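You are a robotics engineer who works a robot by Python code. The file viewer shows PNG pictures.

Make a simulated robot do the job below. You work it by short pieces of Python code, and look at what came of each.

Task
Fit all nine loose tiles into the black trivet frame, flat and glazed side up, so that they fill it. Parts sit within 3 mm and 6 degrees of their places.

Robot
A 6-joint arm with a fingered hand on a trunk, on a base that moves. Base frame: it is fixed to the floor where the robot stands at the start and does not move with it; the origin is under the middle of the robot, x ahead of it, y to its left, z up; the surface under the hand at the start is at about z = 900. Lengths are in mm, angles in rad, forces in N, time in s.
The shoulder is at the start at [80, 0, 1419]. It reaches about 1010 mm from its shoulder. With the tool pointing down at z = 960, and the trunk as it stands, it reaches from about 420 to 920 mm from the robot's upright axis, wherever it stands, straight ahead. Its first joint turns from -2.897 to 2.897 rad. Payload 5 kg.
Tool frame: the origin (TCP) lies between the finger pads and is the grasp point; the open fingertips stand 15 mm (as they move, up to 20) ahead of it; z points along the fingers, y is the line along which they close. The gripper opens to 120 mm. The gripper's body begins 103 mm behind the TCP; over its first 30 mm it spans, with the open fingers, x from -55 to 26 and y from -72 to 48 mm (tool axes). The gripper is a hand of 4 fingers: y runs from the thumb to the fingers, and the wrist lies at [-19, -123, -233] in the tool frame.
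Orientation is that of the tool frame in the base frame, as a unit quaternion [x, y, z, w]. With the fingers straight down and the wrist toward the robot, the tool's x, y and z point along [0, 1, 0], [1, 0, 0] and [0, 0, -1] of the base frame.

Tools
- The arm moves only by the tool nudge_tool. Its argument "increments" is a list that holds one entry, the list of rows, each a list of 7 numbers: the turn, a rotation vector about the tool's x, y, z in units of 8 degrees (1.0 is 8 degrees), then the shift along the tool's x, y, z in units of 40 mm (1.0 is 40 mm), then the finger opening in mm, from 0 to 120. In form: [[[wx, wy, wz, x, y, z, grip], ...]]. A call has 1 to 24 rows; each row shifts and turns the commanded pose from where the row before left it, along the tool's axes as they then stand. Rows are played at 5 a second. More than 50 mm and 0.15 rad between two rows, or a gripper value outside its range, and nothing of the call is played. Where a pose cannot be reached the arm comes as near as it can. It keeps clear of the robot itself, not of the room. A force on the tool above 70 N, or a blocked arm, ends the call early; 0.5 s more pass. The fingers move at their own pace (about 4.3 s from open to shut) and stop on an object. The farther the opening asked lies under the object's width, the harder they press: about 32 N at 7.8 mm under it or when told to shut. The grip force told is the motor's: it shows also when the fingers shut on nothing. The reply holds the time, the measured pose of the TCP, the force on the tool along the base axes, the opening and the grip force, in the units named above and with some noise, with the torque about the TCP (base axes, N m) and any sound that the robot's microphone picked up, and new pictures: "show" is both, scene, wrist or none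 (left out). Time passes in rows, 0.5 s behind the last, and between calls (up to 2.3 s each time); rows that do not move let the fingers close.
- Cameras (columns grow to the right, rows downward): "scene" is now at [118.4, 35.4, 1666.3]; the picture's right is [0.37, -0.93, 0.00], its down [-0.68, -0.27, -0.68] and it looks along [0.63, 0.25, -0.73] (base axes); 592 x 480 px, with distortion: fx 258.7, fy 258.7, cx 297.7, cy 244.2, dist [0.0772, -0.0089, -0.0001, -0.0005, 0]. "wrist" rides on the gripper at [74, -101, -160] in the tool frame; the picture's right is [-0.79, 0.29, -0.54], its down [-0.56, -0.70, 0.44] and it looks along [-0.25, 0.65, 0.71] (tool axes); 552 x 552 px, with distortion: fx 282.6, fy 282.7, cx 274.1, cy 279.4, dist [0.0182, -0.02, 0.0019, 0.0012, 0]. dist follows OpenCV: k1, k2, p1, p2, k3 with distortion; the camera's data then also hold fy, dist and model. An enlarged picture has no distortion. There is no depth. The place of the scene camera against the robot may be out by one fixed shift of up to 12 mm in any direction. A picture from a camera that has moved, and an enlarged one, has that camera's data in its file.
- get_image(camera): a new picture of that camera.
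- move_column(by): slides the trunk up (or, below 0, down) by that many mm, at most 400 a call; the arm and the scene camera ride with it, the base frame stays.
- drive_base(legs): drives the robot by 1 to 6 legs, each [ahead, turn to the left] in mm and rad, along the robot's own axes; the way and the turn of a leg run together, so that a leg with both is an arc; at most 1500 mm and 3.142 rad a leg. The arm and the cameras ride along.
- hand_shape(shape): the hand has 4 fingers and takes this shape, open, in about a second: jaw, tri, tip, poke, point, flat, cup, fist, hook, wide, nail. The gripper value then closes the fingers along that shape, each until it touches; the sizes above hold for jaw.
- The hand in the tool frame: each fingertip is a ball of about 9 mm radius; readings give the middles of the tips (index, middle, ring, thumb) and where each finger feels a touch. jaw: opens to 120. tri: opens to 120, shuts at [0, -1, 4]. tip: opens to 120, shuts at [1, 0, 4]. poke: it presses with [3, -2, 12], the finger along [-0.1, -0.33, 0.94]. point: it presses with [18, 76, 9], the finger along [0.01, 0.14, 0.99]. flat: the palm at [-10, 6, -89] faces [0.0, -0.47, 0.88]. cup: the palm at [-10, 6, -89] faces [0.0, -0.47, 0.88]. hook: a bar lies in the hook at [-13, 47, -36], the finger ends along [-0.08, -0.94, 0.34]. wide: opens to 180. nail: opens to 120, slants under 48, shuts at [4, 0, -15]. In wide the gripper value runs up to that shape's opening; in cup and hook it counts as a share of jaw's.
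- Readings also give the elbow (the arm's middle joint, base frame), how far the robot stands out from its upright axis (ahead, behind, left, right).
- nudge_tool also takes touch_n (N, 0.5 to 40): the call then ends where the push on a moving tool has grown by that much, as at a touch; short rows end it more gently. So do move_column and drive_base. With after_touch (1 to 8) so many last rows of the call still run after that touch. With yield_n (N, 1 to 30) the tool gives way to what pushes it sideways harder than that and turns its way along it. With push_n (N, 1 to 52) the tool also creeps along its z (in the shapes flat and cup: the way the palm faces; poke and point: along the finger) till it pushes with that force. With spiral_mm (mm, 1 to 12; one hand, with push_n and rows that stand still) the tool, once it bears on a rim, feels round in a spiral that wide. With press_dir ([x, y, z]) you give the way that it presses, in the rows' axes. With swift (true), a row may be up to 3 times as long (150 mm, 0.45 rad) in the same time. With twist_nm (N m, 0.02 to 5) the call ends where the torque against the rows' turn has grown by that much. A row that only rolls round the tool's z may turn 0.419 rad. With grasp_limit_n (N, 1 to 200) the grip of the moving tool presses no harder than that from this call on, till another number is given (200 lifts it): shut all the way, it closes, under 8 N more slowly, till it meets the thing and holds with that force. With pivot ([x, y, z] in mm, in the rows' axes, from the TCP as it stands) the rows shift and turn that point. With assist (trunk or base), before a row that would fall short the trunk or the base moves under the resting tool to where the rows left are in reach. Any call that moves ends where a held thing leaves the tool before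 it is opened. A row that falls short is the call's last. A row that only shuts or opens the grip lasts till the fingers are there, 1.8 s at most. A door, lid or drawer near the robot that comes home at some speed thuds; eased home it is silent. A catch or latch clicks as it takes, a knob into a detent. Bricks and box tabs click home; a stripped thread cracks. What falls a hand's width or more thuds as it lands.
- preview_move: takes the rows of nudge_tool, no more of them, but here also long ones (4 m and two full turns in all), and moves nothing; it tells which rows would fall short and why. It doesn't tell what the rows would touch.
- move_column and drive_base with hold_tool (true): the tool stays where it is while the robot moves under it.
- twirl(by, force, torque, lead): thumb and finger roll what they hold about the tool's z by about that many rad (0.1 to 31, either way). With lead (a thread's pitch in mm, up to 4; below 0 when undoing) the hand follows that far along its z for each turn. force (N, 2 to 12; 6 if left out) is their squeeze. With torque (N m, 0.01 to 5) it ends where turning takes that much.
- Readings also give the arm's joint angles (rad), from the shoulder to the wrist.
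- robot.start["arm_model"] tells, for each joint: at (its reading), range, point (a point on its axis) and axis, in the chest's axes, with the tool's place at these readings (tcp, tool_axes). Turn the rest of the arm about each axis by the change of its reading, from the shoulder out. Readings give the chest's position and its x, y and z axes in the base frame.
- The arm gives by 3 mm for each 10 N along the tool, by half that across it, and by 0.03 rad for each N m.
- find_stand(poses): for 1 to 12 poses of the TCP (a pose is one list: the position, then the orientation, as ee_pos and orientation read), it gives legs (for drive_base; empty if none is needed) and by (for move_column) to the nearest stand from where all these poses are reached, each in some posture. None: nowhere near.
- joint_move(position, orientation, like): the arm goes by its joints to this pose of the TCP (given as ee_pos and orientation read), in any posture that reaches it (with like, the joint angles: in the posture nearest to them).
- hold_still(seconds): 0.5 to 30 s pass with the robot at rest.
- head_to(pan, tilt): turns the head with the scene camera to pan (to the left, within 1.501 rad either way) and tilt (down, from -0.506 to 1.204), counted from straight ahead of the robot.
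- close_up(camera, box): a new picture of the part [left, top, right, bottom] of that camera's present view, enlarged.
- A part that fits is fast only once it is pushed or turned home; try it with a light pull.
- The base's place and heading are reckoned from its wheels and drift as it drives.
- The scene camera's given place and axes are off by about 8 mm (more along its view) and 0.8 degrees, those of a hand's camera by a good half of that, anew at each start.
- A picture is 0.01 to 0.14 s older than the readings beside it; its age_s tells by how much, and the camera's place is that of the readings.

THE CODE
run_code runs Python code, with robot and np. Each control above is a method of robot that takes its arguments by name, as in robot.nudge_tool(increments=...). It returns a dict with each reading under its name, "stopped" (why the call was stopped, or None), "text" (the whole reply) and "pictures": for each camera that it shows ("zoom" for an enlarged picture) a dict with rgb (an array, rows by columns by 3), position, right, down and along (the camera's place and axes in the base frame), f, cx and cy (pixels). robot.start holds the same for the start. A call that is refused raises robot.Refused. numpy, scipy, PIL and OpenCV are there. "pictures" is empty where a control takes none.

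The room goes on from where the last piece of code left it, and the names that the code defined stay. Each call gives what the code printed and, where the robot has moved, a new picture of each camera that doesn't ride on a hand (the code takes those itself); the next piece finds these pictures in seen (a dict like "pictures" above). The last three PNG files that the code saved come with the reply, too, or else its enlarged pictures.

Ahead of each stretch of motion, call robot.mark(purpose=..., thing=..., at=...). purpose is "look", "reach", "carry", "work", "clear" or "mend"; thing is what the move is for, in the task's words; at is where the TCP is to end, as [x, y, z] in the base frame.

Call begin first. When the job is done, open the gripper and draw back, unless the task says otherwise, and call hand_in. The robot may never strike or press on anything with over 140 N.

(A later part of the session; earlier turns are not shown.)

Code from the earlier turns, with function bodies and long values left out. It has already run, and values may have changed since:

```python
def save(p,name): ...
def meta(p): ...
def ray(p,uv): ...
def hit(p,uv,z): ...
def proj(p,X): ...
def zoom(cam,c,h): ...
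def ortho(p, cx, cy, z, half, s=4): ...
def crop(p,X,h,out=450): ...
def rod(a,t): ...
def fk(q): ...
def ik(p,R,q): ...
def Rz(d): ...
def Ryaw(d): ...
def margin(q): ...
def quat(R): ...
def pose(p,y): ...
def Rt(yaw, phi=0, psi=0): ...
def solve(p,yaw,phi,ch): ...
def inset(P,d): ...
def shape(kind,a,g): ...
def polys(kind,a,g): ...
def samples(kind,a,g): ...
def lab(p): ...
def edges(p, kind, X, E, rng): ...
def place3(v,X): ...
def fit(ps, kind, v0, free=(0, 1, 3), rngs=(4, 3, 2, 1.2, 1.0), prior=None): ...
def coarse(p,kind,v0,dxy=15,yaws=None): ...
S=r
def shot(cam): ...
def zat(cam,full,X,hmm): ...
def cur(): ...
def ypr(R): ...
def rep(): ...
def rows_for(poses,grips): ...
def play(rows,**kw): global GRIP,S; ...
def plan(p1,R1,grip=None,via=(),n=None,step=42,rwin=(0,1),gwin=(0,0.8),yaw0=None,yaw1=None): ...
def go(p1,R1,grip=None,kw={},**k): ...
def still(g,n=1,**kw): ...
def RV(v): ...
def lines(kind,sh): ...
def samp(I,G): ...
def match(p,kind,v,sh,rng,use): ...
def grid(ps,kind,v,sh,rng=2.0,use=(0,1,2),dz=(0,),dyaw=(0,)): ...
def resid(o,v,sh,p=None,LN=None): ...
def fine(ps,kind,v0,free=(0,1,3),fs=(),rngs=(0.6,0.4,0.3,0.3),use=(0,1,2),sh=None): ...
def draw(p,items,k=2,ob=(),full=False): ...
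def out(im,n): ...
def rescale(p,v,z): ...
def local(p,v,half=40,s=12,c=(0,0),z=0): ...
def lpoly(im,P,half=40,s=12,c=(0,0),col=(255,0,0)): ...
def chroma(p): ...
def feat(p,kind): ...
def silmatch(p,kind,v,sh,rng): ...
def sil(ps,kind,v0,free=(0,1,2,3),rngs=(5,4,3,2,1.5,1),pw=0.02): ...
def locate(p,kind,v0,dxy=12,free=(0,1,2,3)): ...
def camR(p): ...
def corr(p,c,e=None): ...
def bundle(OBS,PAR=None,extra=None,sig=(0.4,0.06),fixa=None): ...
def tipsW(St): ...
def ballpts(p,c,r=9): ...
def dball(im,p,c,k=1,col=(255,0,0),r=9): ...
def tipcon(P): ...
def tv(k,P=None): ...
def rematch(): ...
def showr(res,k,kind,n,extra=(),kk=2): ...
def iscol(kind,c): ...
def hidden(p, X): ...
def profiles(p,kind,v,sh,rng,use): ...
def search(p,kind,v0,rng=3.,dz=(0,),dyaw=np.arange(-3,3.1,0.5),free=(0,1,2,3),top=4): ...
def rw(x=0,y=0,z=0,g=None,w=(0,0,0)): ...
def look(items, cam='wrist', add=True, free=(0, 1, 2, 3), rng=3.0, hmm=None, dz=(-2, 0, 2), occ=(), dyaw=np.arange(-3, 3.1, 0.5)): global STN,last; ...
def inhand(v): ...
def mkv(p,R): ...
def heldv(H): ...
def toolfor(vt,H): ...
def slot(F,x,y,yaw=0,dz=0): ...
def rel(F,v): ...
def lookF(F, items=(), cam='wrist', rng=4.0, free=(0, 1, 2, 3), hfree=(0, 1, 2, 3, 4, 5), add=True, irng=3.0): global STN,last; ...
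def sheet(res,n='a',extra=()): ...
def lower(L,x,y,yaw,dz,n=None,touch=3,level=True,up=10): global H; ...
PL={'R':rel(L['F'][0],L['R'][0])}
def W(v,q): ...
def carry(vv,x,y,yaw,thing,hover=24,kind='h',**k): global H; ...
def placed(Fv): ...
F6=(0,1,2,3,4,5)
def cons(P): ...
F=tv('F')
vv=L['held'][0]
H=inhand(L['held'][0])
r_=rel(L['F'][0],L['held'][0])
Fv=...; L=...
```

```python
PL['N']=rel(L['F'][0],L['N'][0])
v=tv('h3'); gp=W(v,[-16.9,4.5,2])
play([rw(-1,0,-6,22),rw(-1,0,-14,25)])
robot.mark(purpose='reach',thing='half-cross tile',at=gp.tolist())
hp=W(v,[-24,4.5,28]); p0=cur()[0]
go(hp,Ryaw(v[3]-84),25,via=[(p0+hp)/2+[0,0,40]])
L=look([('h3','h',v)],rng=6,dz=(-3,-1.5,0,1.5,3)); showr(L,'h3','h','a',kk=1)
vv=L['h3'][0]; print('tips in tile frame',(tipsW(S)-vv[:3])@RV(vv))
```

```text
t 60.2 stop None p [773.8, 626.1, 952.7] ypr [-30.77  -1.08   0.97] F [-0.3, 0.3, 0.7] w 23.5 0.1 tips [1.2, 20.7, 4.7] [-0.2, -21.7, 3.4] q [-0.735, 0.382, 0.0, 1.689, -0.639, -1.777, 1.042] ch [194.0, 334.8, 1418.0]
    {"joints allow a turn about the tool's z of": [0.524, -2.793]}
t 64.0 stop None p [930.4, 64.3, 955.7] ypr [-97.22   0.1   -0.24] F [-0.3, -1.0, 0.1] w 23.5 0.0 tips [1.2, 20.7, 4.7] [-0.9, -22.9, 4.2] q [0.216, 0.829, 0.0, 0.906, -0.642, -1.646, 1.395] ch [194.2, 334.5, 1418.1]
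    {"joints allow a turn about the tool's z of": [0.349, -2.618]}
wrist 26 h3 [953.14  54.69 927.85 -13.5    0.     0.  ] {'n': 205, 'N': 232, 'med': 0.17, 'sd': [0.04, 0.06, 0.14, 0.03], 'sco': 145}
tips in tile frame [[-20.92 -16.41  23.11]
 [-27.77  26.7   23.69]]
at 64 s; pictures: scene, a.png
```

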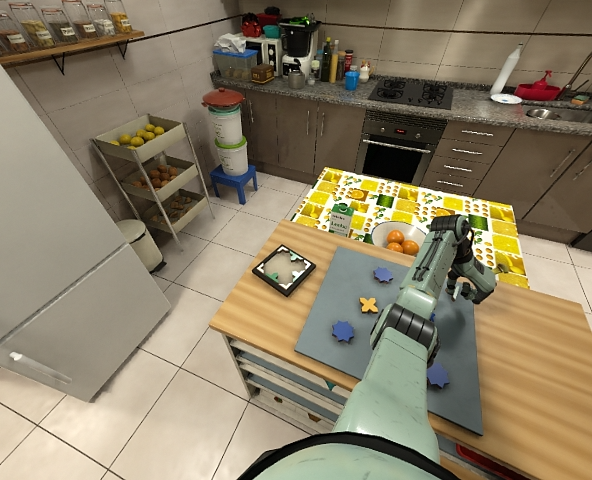

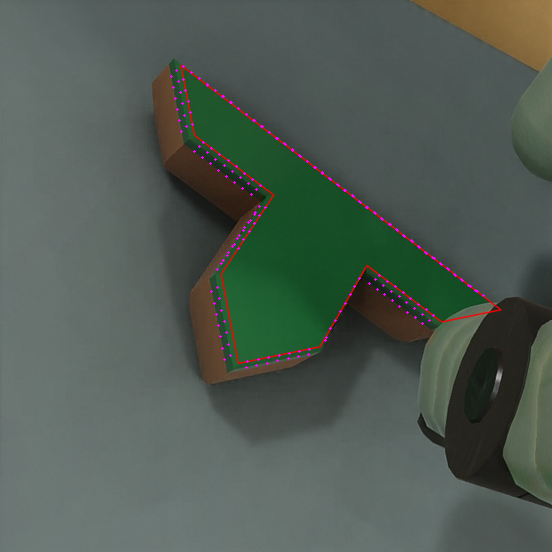

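```python
gp=W(vv,[-17.2,4.5,2.0])
go(gp,Ryaw(vv[3]-84),22,via=[W(vv,[-23.5,4.5,3])],n=5,kw=dict(touch_n=3))
L=look([('h3','h',vv)],rng=3,add=False); vv=L['h3'][0]; tt=(tipsW(S)-vv[:3])@RV(vv); print('tips in tile frame',tt)
d=(W(vv,[-16.9,4.5,2.0])-cur()[0])@cur()[1]; print(d)
if not S['stopped'] and np.abs(d).max()<2.5:
    play([rw(*d,16),rw(g=0),rw(g=0)],grasp_limit_n=10)
    L=look([('held','h',vv)],free=F6,dyaw=np.arange(-8,14.1,.5),rng=5); showr(L,'held','h','a',kk=2)
    vv=L['held'][0]; print('tips in tile frame',(tipsW(S)-vv[:3])@RV(vv))
else: showr(L,'h3','h','a')
```

```text
t 65.7 stop None p [937.7, 63.0, 930.6] ypr [-97.45   0.13   0.22] F [-1.2, 0.9, -0.2] w 22.3 0.1 tips [0.8, 20.3, 4.4] [0.3, -22.3, 3.0] q [0.215, 0.859, 0.0, 0.771, -0.641, -1.56, 1.464] ch [194.2, 334.5, 1418.1]
    {"joints allow a turn about the tool's z of": [0.175, -2.443]}
wrist 27 h3 [952.7   55.   927.96 -15.24   0.     0.  ] {'n': 161, 'N': 163, 'med': 0.1, 'sd': [0.04, 0.05, 0.1, 0.03], 'sco': 137}
tips in tile frame [[-13.02 -16.21  -1.8 ]
 [-19.29  25.92  -0.31]]
[-0.22 -0.76  0.64]
t 67.9 stop None p [937.9, 62.9, 928.9] ypr [-97.45   0.13   0.22] F [0.0, -0.3, 0.1] w 5.7 10.3 tips [1.8, 9.4, 4.6] [-0.2, -13.2, 2.5] q [0.213, 0.855, 0.0, 0.775, -0.641, -1.562, 1.468] ch [194.2, 334.5, 1418.1]
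    {'mean force': [0.08, -0.14, 0.35], 'touch': [[3.5, 3.7, 5.0], None, None, [-0.4, -7.5, 3.0]], "joints allow a turn about the tool's z of": [0.175, -2.443]}
wrist 28 held [953.75  56.46 928.29  -9.57   1.04  -0.15] {'n': 126, 'N': 128, 'med': 0.07, 'sd': [0.06, 0.17, 0.26, 0.25, 0.33, 0.36], 'sco': 118}
tips in tile frame [[-14.54  -5.68  -3.9 ]
 [-17.38  16.87  -2.18]]
at 68 s; pictures: scene, a.png
```

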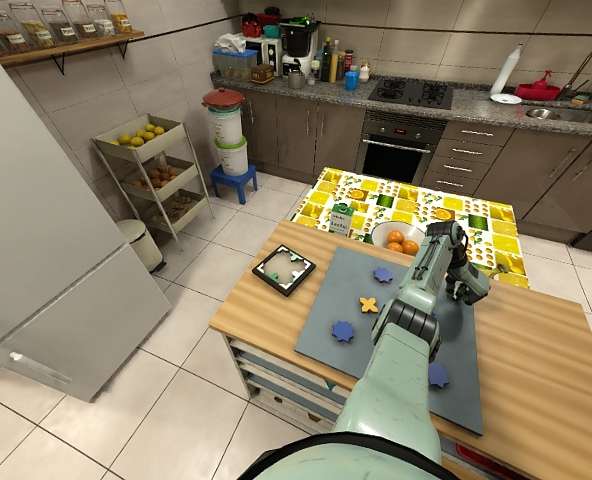

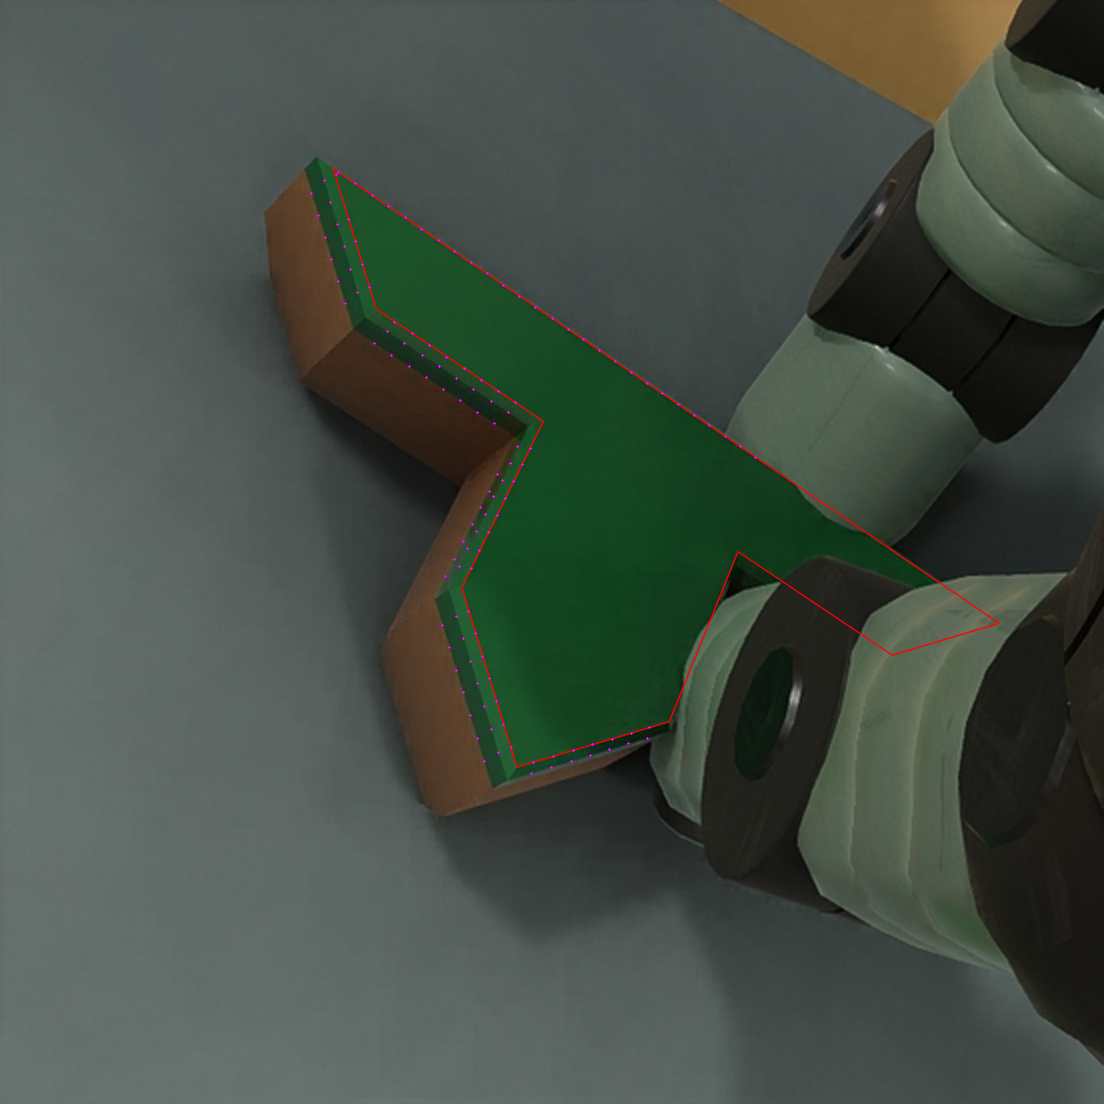

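```python
def carry(vv,x,y,yaw,thing,hover=24,rwin=(0.05,0.92)):
    global H
    H=inhand(vv); vt=slot(F,x,y,yaw); pt,R=toolfor(vt,H); print(pt,ypr(R)); p0=cur()[0]
    rows=plan(pt+[0,0,hover],R,via=[p0+[0,0,55],pt+[0,0,62]],step=38,rwin=rwin); assert len(rows)<=24
    print(len(rows),robot.preview_move(increments=[rows])['text'])
    robot.mark(purpose='carry',thing=thing,at=pt.tolist()); return rows
rows=carry(vv,-1,69,180,'half-cross tile',hover=26,rwin=(0,1))
```

```text
[875.72 680.94 925.64] [75.01 -0.93  0.21]
24 every row is in reach
fingertips at the last pose, as now bent (base frame): [[878.0, 693.0, 946.0], [887.0, 675.0, 1017.0], [907.0, 666.0, 1025.0], [874.0, 670.0, 948.0]]
at 68 s; pictures: scene
```

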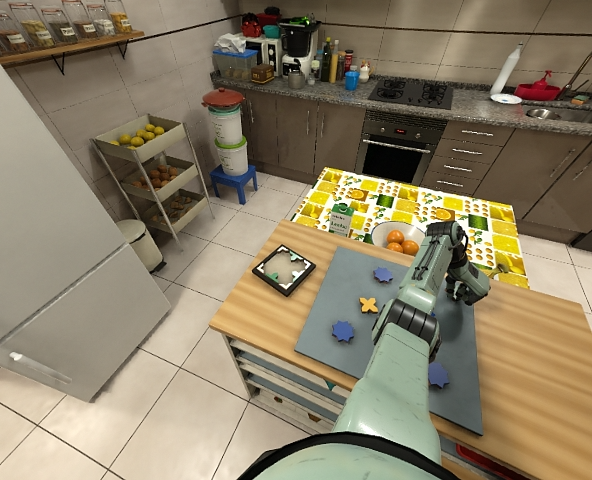

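```python
play(rows)
L=lookF(F,[('held','h',heldv(H))],rng=6,free=F6,irng=5); sheet(L); print(heldv(H),L['held'][0])
vv=L['held'][0]; print('tips in tile frame',(tipsW(S)-vv[:3])@RV(vv))
```

```text
t 73.2 stop None p [877.4, 683.3, 951.2] ypr [75.05 -0.78  0.22] F [0.9, -0.1, 0.0] w 5.6 9.8 tips [1.8, 9.4, 4.6] [-0.2, -13.2, 2.5] q [-0.365, 0.7, 0.0, 1.134, 0.529, -1.435, -0.915] ch [194.1, 334.8, 1418.1]
    {'touch': [[3.6, 3.8, 5.2], None, None, [0.8, -5.1, 3.1]], "joints allow a turn about the tool's z of": [2.443, -0.524]}
wrist 29 F [840.64 623.2  924.29 -17.27   0.05   0.09] {'n': 246, 'N': 246, 'med': 0.1, 'sd': [0.01, 0.02, 0.05, 0.01, 0.07, 0.03]} 199 [8, 151, 87]
   held in frame [ -1.17  71.32  25.14 179.82  -1.28  -1.58] {'n': 126, 'N': 138, 'med': 0.08, 'sd': [0.07, 0.13, 0.21, 0.19, 0.29, 0.26], 'sco': 114}
[862.52 691.76 950.65 162.93  -0.14   0.04] [860.74 691.63 949.45 162.55  -1.64  -1.04]
tips in tile frame [[-16.09  -6.48  -2.99]
 [-19.12  16.07  -1.78]]
at 73 s; pictures: scene, a.png
```

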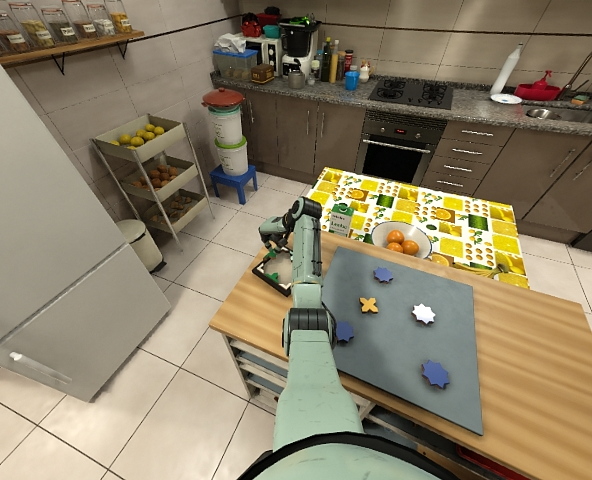

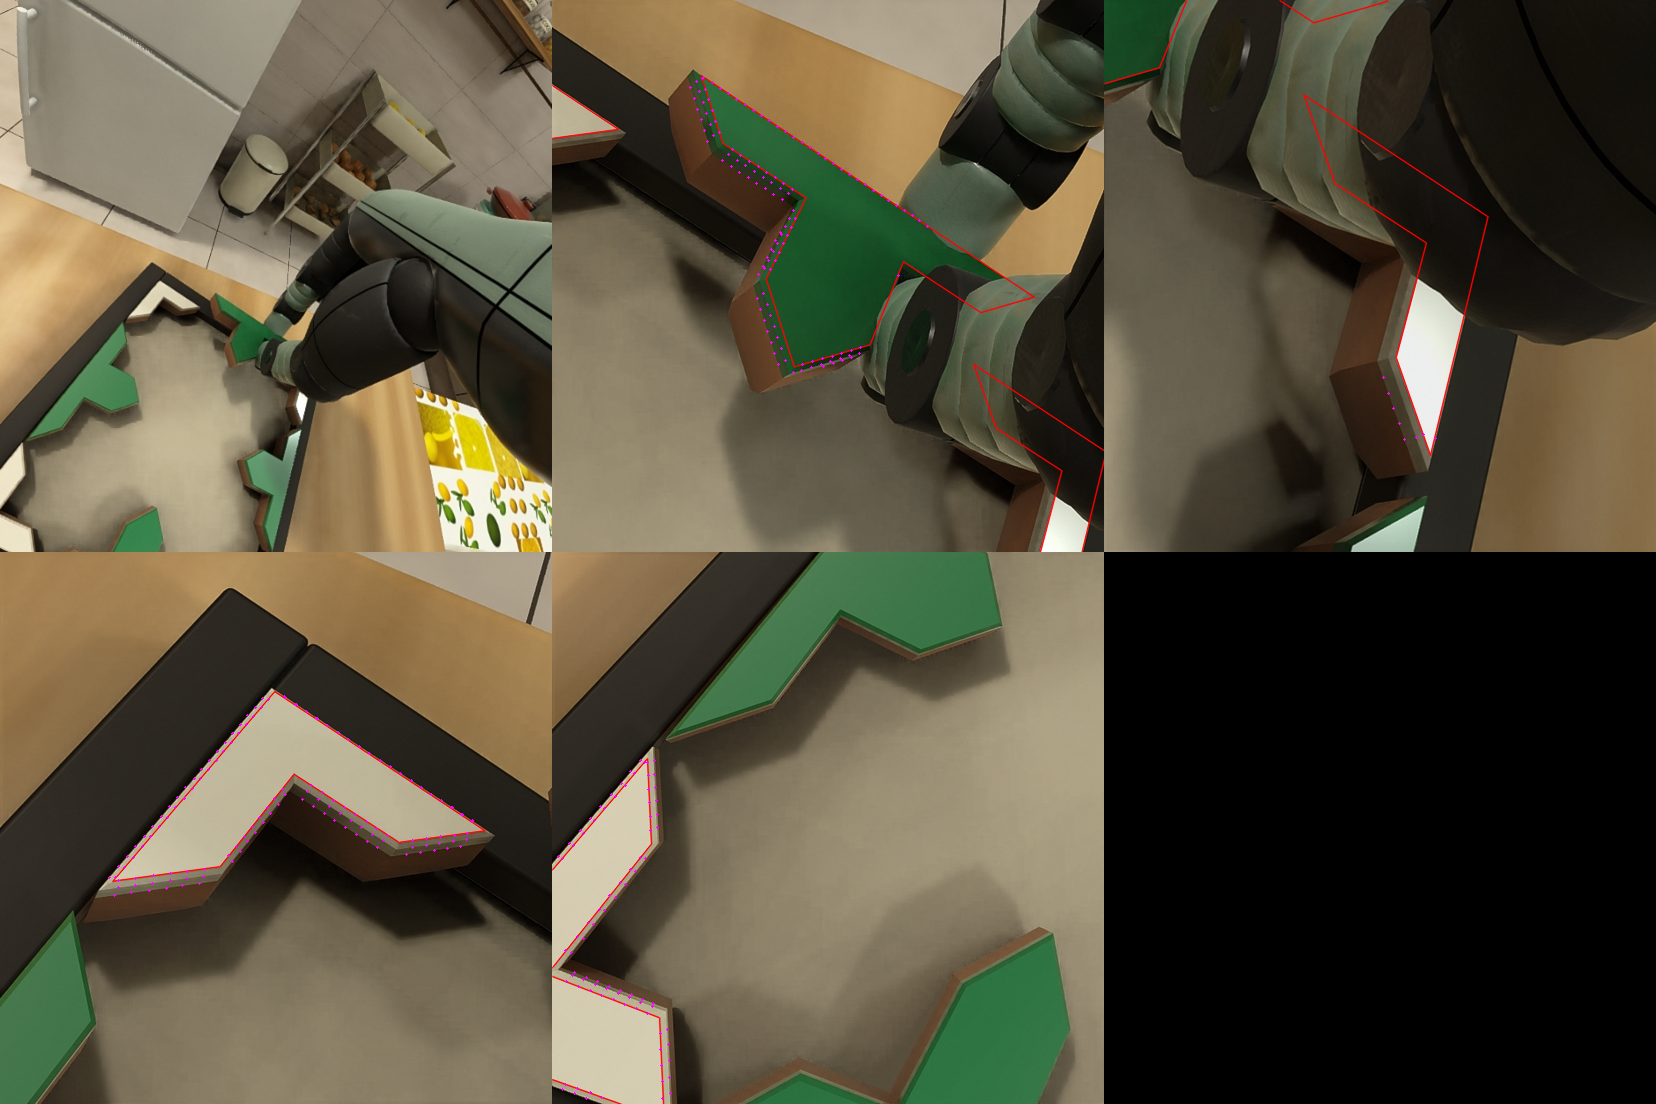

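```python
Fv=L['F'][0]; Fv[4:]=0
lower(L,-1.1,70.1,180,7.8,n=5)
L=lookF(Fv,[('held','h',heldv(H))]+[i for i in placed(Fv) if i[0] in ('N','Fa')],rng=3); sheet(L)
```

```text
aim [877.12 682.14 933.29] [75.22 -2.1   1.65]
t 74.5 stop None p [878.1, 681.3, 933.4] ypr [75.05 -2.37  1.35] F [-0.4, -0.3, 0.4] w 5.6 10.4 tips [1.8, 9.4, 4.6] [-0.2, -13.2, 2.5] q [-0.349, 0.689, 0.0, 1.084, 0.574, -1.389, -0.951] ch [194.0, 334.7, 1418.1]
    {'touch': [[3.2, 4.7, 6.7], None, None, [0.9, -5.8, 3.4]], "joints allow a turn about the tool's z of": [2.443, -0.524]}
wrist 30 F [841.93 623.53 925.62 -17.15   0.     0.  ] {'n': 190, 'N': 194, 'med': 0.19, 'sd': [0.01, 0.01, 0.02, 0.01]} 146 [129, 61]
   held in frame [  -1.21   69.87    7.73 -179.73    1.14    0.06] {'n': 120, 'N': 132, 'med': 0.17, 'sd': [0.09, 0.21, 0.31, 0.31, 0.45, 0.43], 'sco': 95}
   Fa in frame [70.4  -0.44  0.   89.88  0.    0.  ] {'n': 185, 'N': 205, 'med': 0.15, 'sd': [0.01, 0.02, 0.03], 'sco': 156}
   N in frame [-70.04  -1.09   0.   -88.81   0.     0.  ] {'n': 186, 'N': 223, 'med': 0.12, 'sd': [0.01, 0.01, 0.02], 'sco': 168}
at 75 s; pictures: scene, a.png
```

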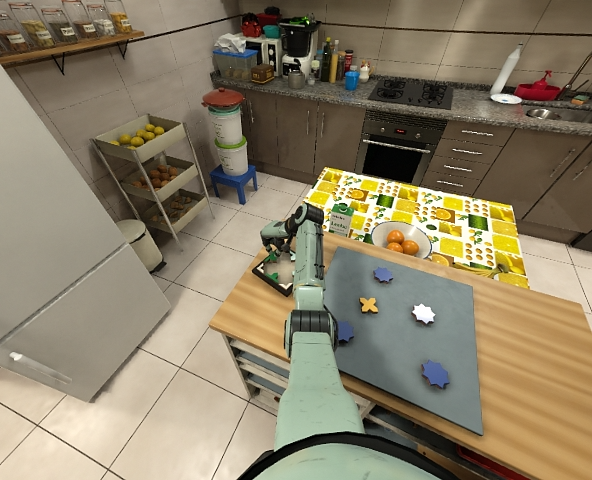

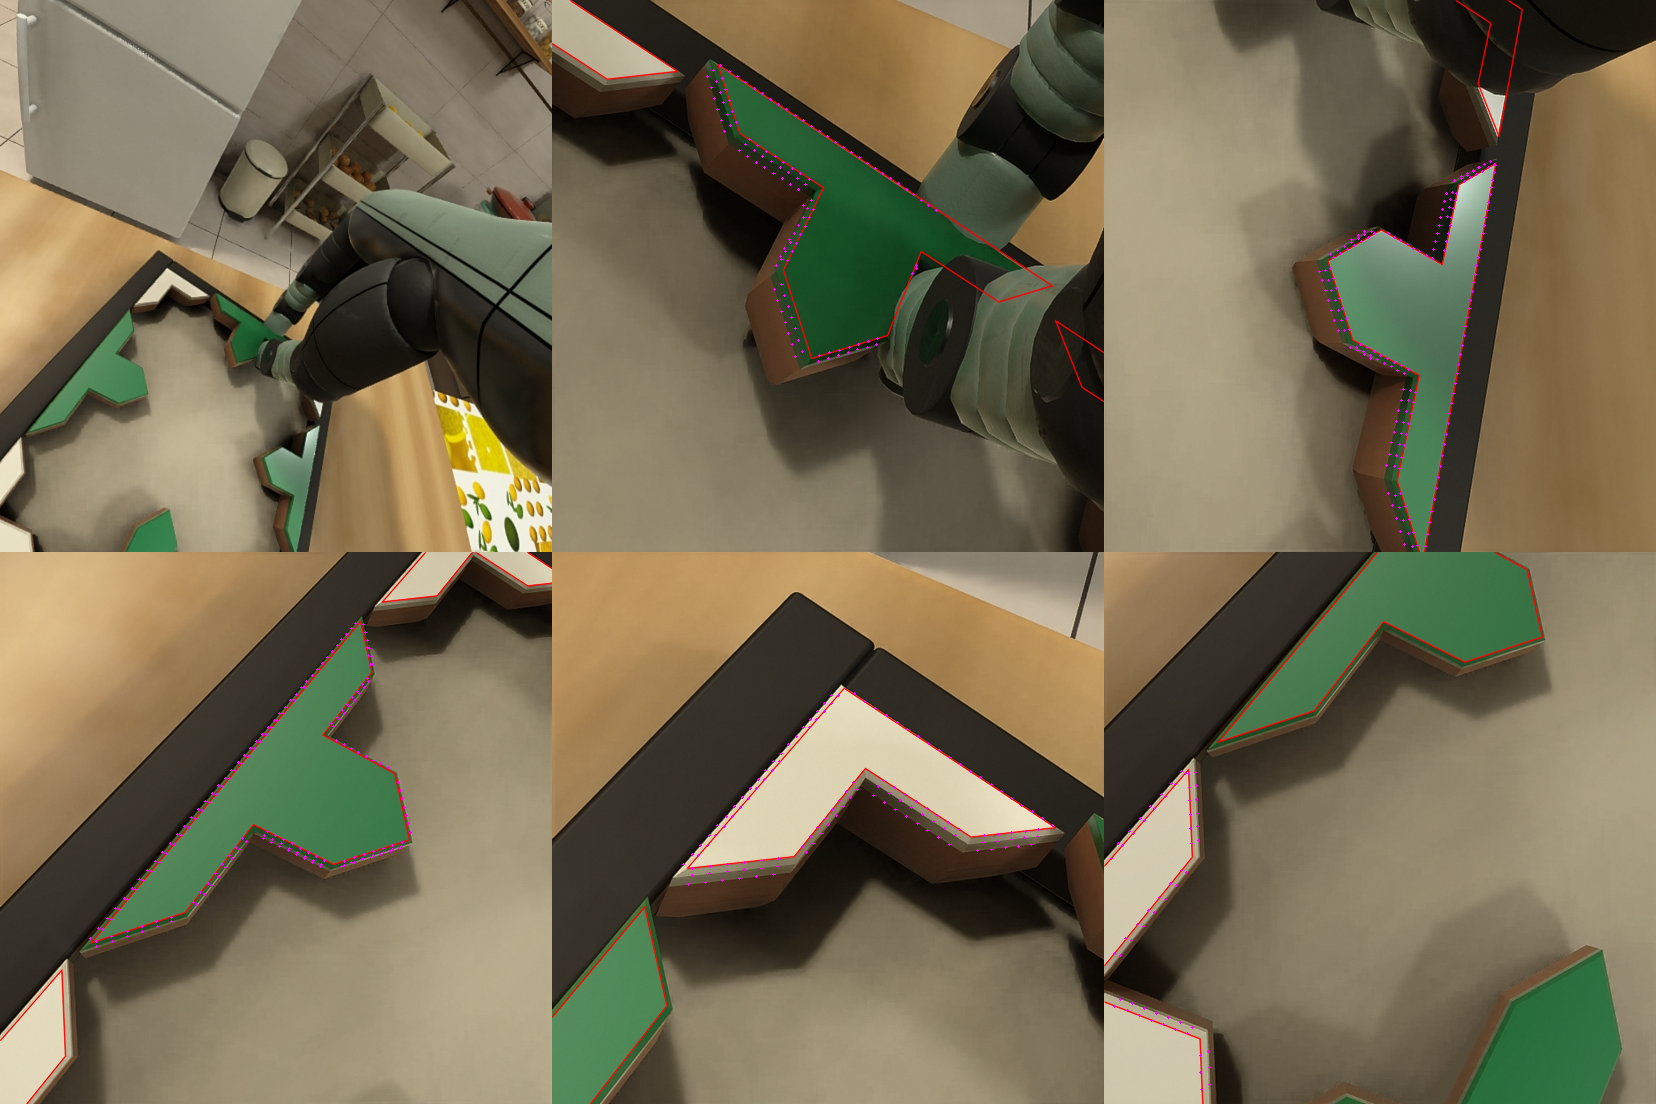

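```python
Fv=L['F'][0]; H=inhand(L['held'][0])
play([rw(y=0.3,z=0.7)]+[rw(z=0.7)]*5,touch_n=2)
L=lookF(Fv,[('held','h',heldv(H))],rng=3); r_=rel(L['F'][0],L['held'][0])
if abs(r_[0]+1.2)<0.8 and abs(r_[1]-70.2)<0.8 and abs(abs(r_[3])-180)<1.5:
    Fv=L['F'][0]; robot.mark(purpose='clear',thing='half-cross tile',at=(cur()[0]+[0,0,25]).tolist())
    play([rw(g=19)])
    L=lookF(Fv,[('Le','h',slot(Fv,0,70,180))],rng=3,irng=4)
sheet(L)
```

```text
t 75.7 stop stopped in row 3: the force on the tool changed by as much as was asked; the commanded pose now lies on the row's line, as far along as the tool got p [878.2, 681.5, 933.4] ypr [75.05 -2.37  1.35] F [-1.0, -0.1, 1.0] w 5.6 9.9 tips [1.8, 9.4, 4.6] [-0.2, -13.2, 2.5] q [-0.349, 0.689, 0.0, 1.084, 0.574, -1.388, -0.951] ch [194.0, 334.7, 1418.0]
    {'touch': [[2.7, 4.3, 5.5], None, None, [1.4, -7.4, 3.0]], "joints allow a turn about the tool's z of": [2.443, -0.524], 'stopped in row 3': "the force on the tool changed by as much as was asked; the commanded pose now lies on the row's line, as far along as the tool got"}
wrist 31 F [841.85 623.43 925.59 -17.17   0.     0.  ] {'n': 190, 'N': 193, 'med': 0.16, 'sd': [0.01, 0.01, 0.02, 0.01]} 154 [130, 60]
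   held in frame [  -1.16   69.98    7.79 -179.73    1.24   -0.01] {'n': 117, 'N': 132, 'med': 0.17, 'sd': [0.09, 0.18, 0.27, 0.27, 0.39, 0.39], 'sco': 92}
t 77.2 stop None p [878.2, 681.6, 933.1] ypr [75.05 -2.37  1.35] F [-0.2, 1.1, -0.5] w 21.6 0.1 tips [0.6, 19.2, 5.1] [0.4, -20.2, 3.0] q [-0.349, 0.691, 0.0, 1.084, 0.574, -1.388, -0.951] ch [194.1, 334.8, 1418.1]
    {'mean force': [-0.04, -0.33, 0.31], "joints allow a turn about the tool's z of": [2.443, -0.524]}
wrist 32 F [841.9  623.44 925.55 -17.17   0.     0.  ] {'n': 189, 'N': 193, 'med': 0.16, 'sd': [0.01, 0.01, 0.02, 0.01]} 153 [129, 60]
   Le in frame [ -0.67  70.42   0.   179.36   0.     0.  ] {'n': 140, 'N': 164, 'med': 0.17, 'sd': [0.01, 0.01, 0.04], 'sco': 123}
at 77 s; pictures: scene, a.png
```

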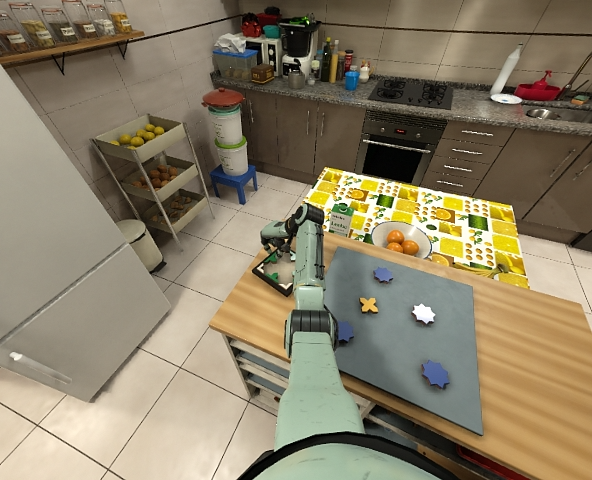

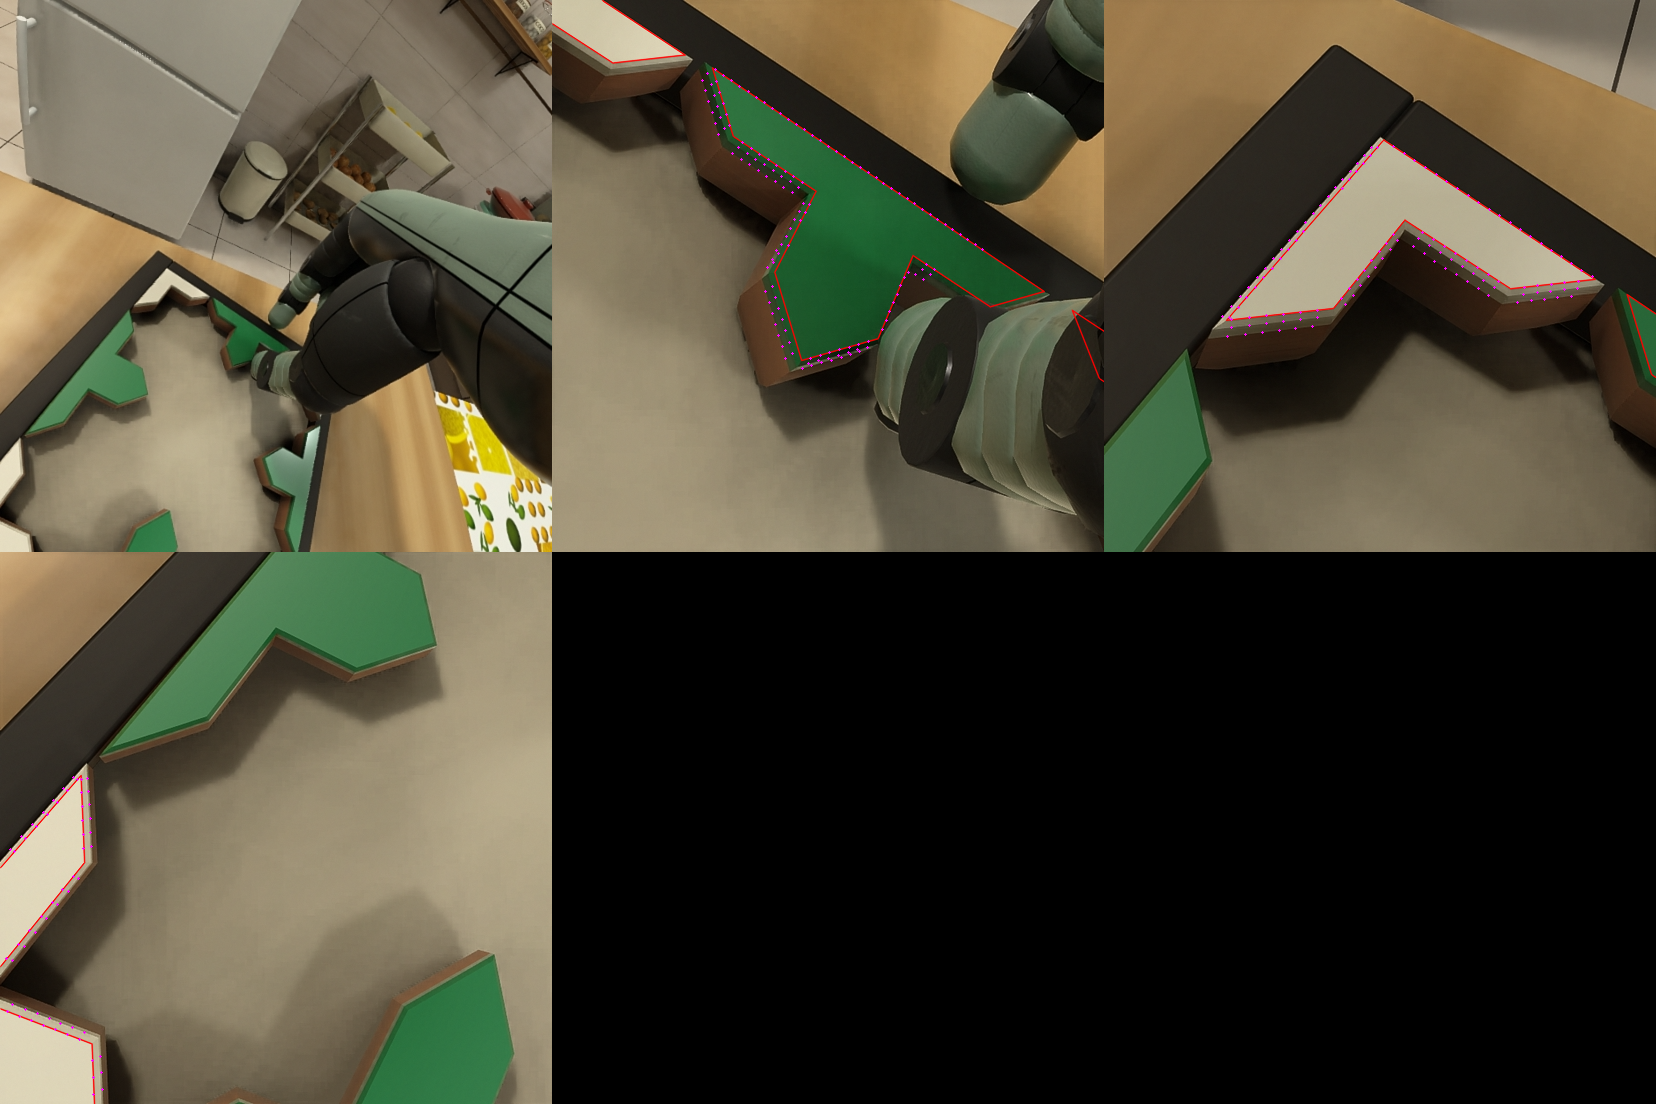

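```python
PL['Le']=rel(L['F'][0],L['Le'][0])
v=tv('c'); yw=v[3]+45-1.5; gp=W(v,[0,0,1.2])
robot.mark(purpose='reach',thing='cross tile',at=gp.tolist())
hp=W(v,[0,0,28]); p0=cur()[0]
go(hp,Ryaw(yw),50,via=[p0+[0,0,45],hp+[0,0,35]],rwin=(0.08,0.95),gwin=(0.05,0.8))
L=look([('c','c',v)],rng=6,dz=(-3,-1.5,0,1.5,3)); showr(L,'c','c','a',kk=1)
vv=L['c'][0]; print('tips in tile frame',(tipsW(S)-vv[:3])@RV(vv))
Ls=lookF(F,placed(F),cam='scene',rng=3,add=False,irng=1.5); out(draw(Ls['F'][1][0],[],2),'b')
```

```text
t 80.2 stop None p [796.4, 311.8, 955.4] ypr [19.54  0.32  0.05] F [0.5, -0.4, -0.5] w 48.8 0.0 tips [-0.1, 33.5, 4.4] [-0.1, -34.5, 3.1] q [0.19, 0.204, 0.0, 1.974, 0.311, -1.607, -0.435] ch [194.2, 334.7, 1418.1]
    {"joints allow a turn about the tool's z of": [1.745, -1.047]}
wrist 33 c [798.06 311.63 927.23 -24.12   0.     0.  ] {'n': 167, 'N': 178, 'med': 0.09, 'sd': [0.05, 0.02, 0.09, 0.03], 'sco': 143}
tips in tile frame [[ 22.69  22.52  23.58]
 [-26.49 -24.42  25.26]]
scene 34 F [842.74 623.61 924.33 -17.18   0.     0.  ] {'n': 476, 'N': 603, 'med': 0.25, 'sd': [0.19, 0.1, 0.26, 0.03]} 302 [476]
   R in frame [ -0.63 -70.97   0.     0.13   0.     0.  ] {'n': 99, 'N': 159, 'med': 0.16, 'sd': [0.11, 0.06, 0.22], 'sco': 76}
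   Fa in frame [70.77 -0.37  0.   89.97  0.    0.  ] {'n': 161, 'N': 191, 'med': 0.16, 'sd': [0.05, 0.07, 0.13], 'sco': 124}
   N in frame [-69.98  -1.1    0.   -88.96   0.     0.  ] {'n': 216, 'N': 237, 'med': 0.37, 'sd': [0.05, 0.07, 0.12], 'sco': 124}
   Le in frame [ -0.61  70.41   0.   179.18   0.     0.  ] {'n': 217, 'N': 236, 'med': 0.2, 'sd': [0.07, 0.04, 0.12], 'sco': 145}
at 80 s; pictures: scene, a.png, b.png
```

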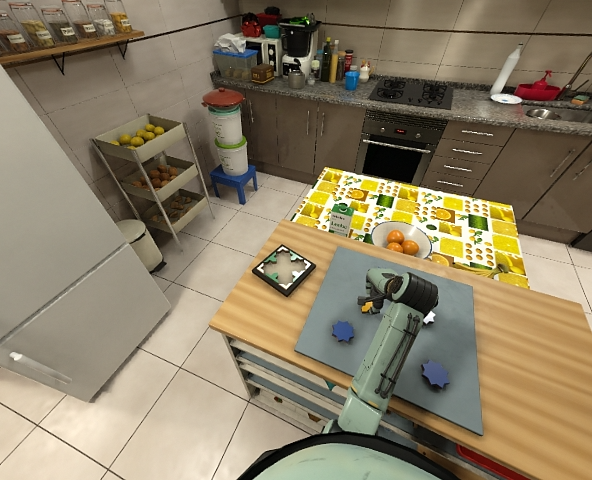

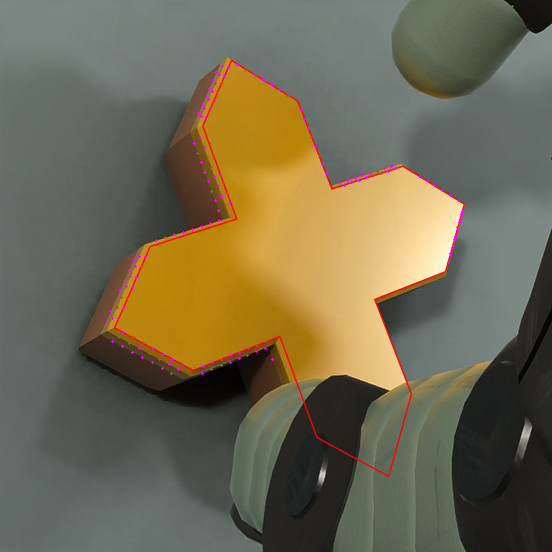

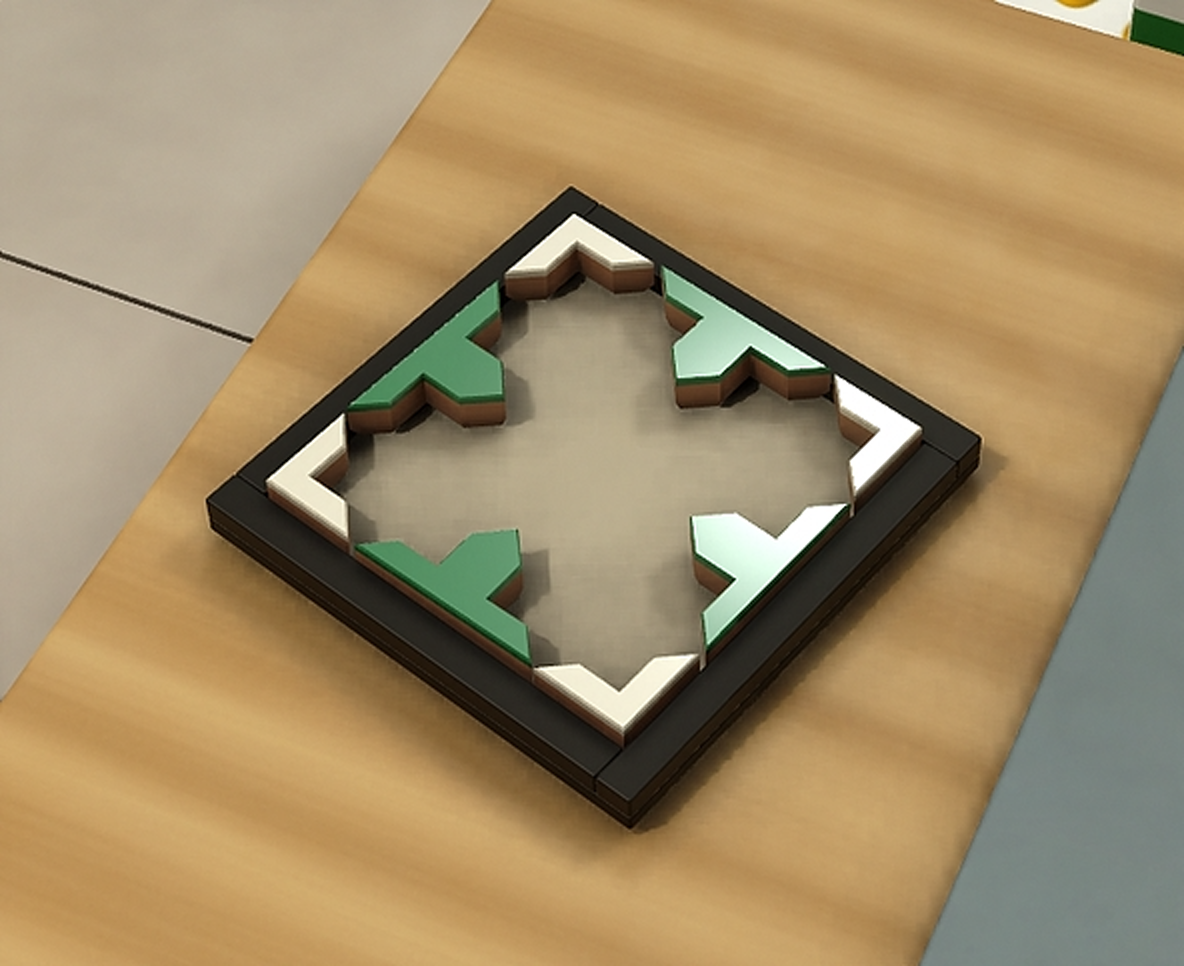

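```python
yw=vv[3]+45-1.5; gp=vv[:3]+Ryaw(yw)@[0,0.7,-1.6]
go(gp,Ryaw(yw),50,via=[gp+[0,0,16]],n=4,kw=dict(touch_n=3))
L=look([('c','c',vv)],rng=3,add=False); vv=L['c'][0]; tt=(tipsW(S)-vv[:3])@RV(vv); print('tips in tile frame',tt)
d=(vv[:3]-cur()[0])@cur()[1]+[0,0.7,-1.6]; print(d)
if not S['stopped'] and np.abs(d).max()<2.5:
    play([rw(*d,42),rw(g=0),rw(g=0)],grasp_limit_n=10)
    L=look([('held','c',vv)],free=F6,dyaw=np.arange(-4,4.1,.5),rng=4); showr(L,'held','c','a',kk=1)
    vv=L['held'][0]; print('tips in tile frame',(tipsW(S)-vv[:3])@RV(vv))
else: showr(L,'c','c','a')
```

```text
t 81.7 stop None p [799.2, 312.7, 930.4] ypr [19.12 -0.03  0.16] F [-0.2, -0.3, -0.3] w 48.8 0.0 tips [-0.1, 33.5, 4.4] [-0.1, -34.5, 3.1] q [0.187, 0.176, 0.0, 1.925, 0.309, -1.525, -0.449] ch [194.1, 334.7, 1418.1]
    {"joints allow a turn about the tool's z of": [1.745, -1.222]}
wrist 35 c [797.46 313.12 928.74 -24.06   0.     0.  ] {'n': 139, 'N': 151, 'med': 0.07, 'sd': [0.05, 0.01, 0.08, 0.03], 'sco': 131}
tips in tile frame [[ 26.25  23.19  -2.73]
 [-23.33 -23.35  -1.46]]
[ 0.96 -0.81  0.06]
t 83.7 stop None p [799.5, 313.5, 929.6] ypr [19.12 -0.16 -0.03] F [-0.5, -0.4, 0.2] w 30.2 4.1 tips [1.0, 24.2, 5.3] [0.2, -26.0, 3.2] q [0.185, 0.175, 0.0, 1.927, 0.307, -1.524, -0.447] ch [194.1, 334.6, 1418.1]
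    {'mean force': [-0.07, -0.05, -0.01], 'touch': [[1.2, 18.6, 4.2], None, None, [0.2, -19.5, 2.8]], "joints allow a turn about the tool's z of": [1.745, -1.222]}
wrist 36 held [799.69 313.95 928.26 -25.1   -0.04  -0.04] {'n': 111, 'N': 120, 'med': 0.06, 'sd': [0.17, 0.03, 0.25, 0.05, 0.14, 0.14], 'sco': 108}
tips in tile frame [[ 16.67  17.11  -3.9 ]
 [-18.75 -18.48  -1.92]]
at 84 s; pictures: scene, a.png
```

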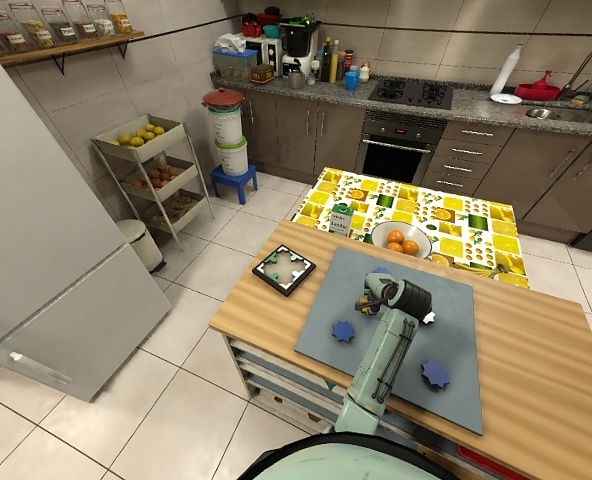

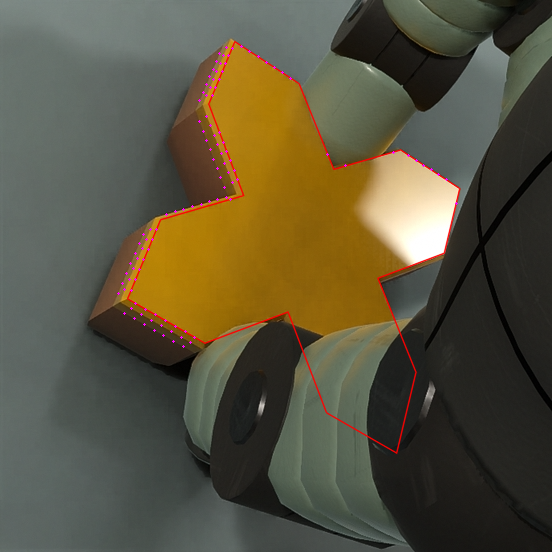

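```python
play(carry(vv,-0.3,-0.25,0,'cross tile',hover=23))
L=lookF(F,[('held','c',heldv(H))],rng=6,free=F6,irng=5); sheet(L); print(heldv(H),L['held'][0])
vv=L['held'][0]; print('tips in tile frame',(tipsW(S)-vv[:3])@RV(vv))
```

```text
[841.01 622.55 926.45] [27.11 -0.14  0.02]
12 every row is in reach
fingertips at the last pose, as now bent (base frame): [[860.0, 634.0, 945.0], [841.0, 611.0, 1015.0], [847.0, 589.0, 1023.0], [816.0, 611.0, 947.0]]
t 86.6 stop None p [839.9, 623.9, 949.1] ypr [26.91 -0.22 -0.14] F [-0.3, 0.4, -0.2] w 30.7 4.6 tips [1.0, 23.1, 5.1] [0.2, -26.0, 3.2] q [-0.442, 0.394, 0.0, 1.663, 0.019, -1.41, -0.031] ch [194.2, 334.7, 1418.1]
    {'touch': [[0.6, 17.7, 4.4], None, None, [-0.3, -20.4, 2.7]], "joints allow a turn about the tool's z of": [2.269, -1.92]}
wrist 37 F [841.25 622.86 924.28 -17.27   0.03   0.01] {'n': 420, 'N': 434, 'med': 0.07, 'sd': [0.01, 0.01, 0.03, 0.01, 0.03, 0.01]} 370 [107, 161, 152]
   held in frame [-2.42 -1.3  23.1  -0.25  0.06 -0.11] {'n': 116, 'N': 131, 'med': 0.05, 'sd': [0.18, 0.01, 0.26, 0.05, 0.17, 0.13], 'sco': 112}
[840.03 624.37 947.76 -17.31  -0.11  -0.14] [838.56 622.32 947.38 -17.52   0.05  -0.11]
tips in tile frame [[ 16.62  18.79  -3.35]
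 [-17.89 -16.15  -1.53]]
at 87 s; pictures: scene, a.png
```

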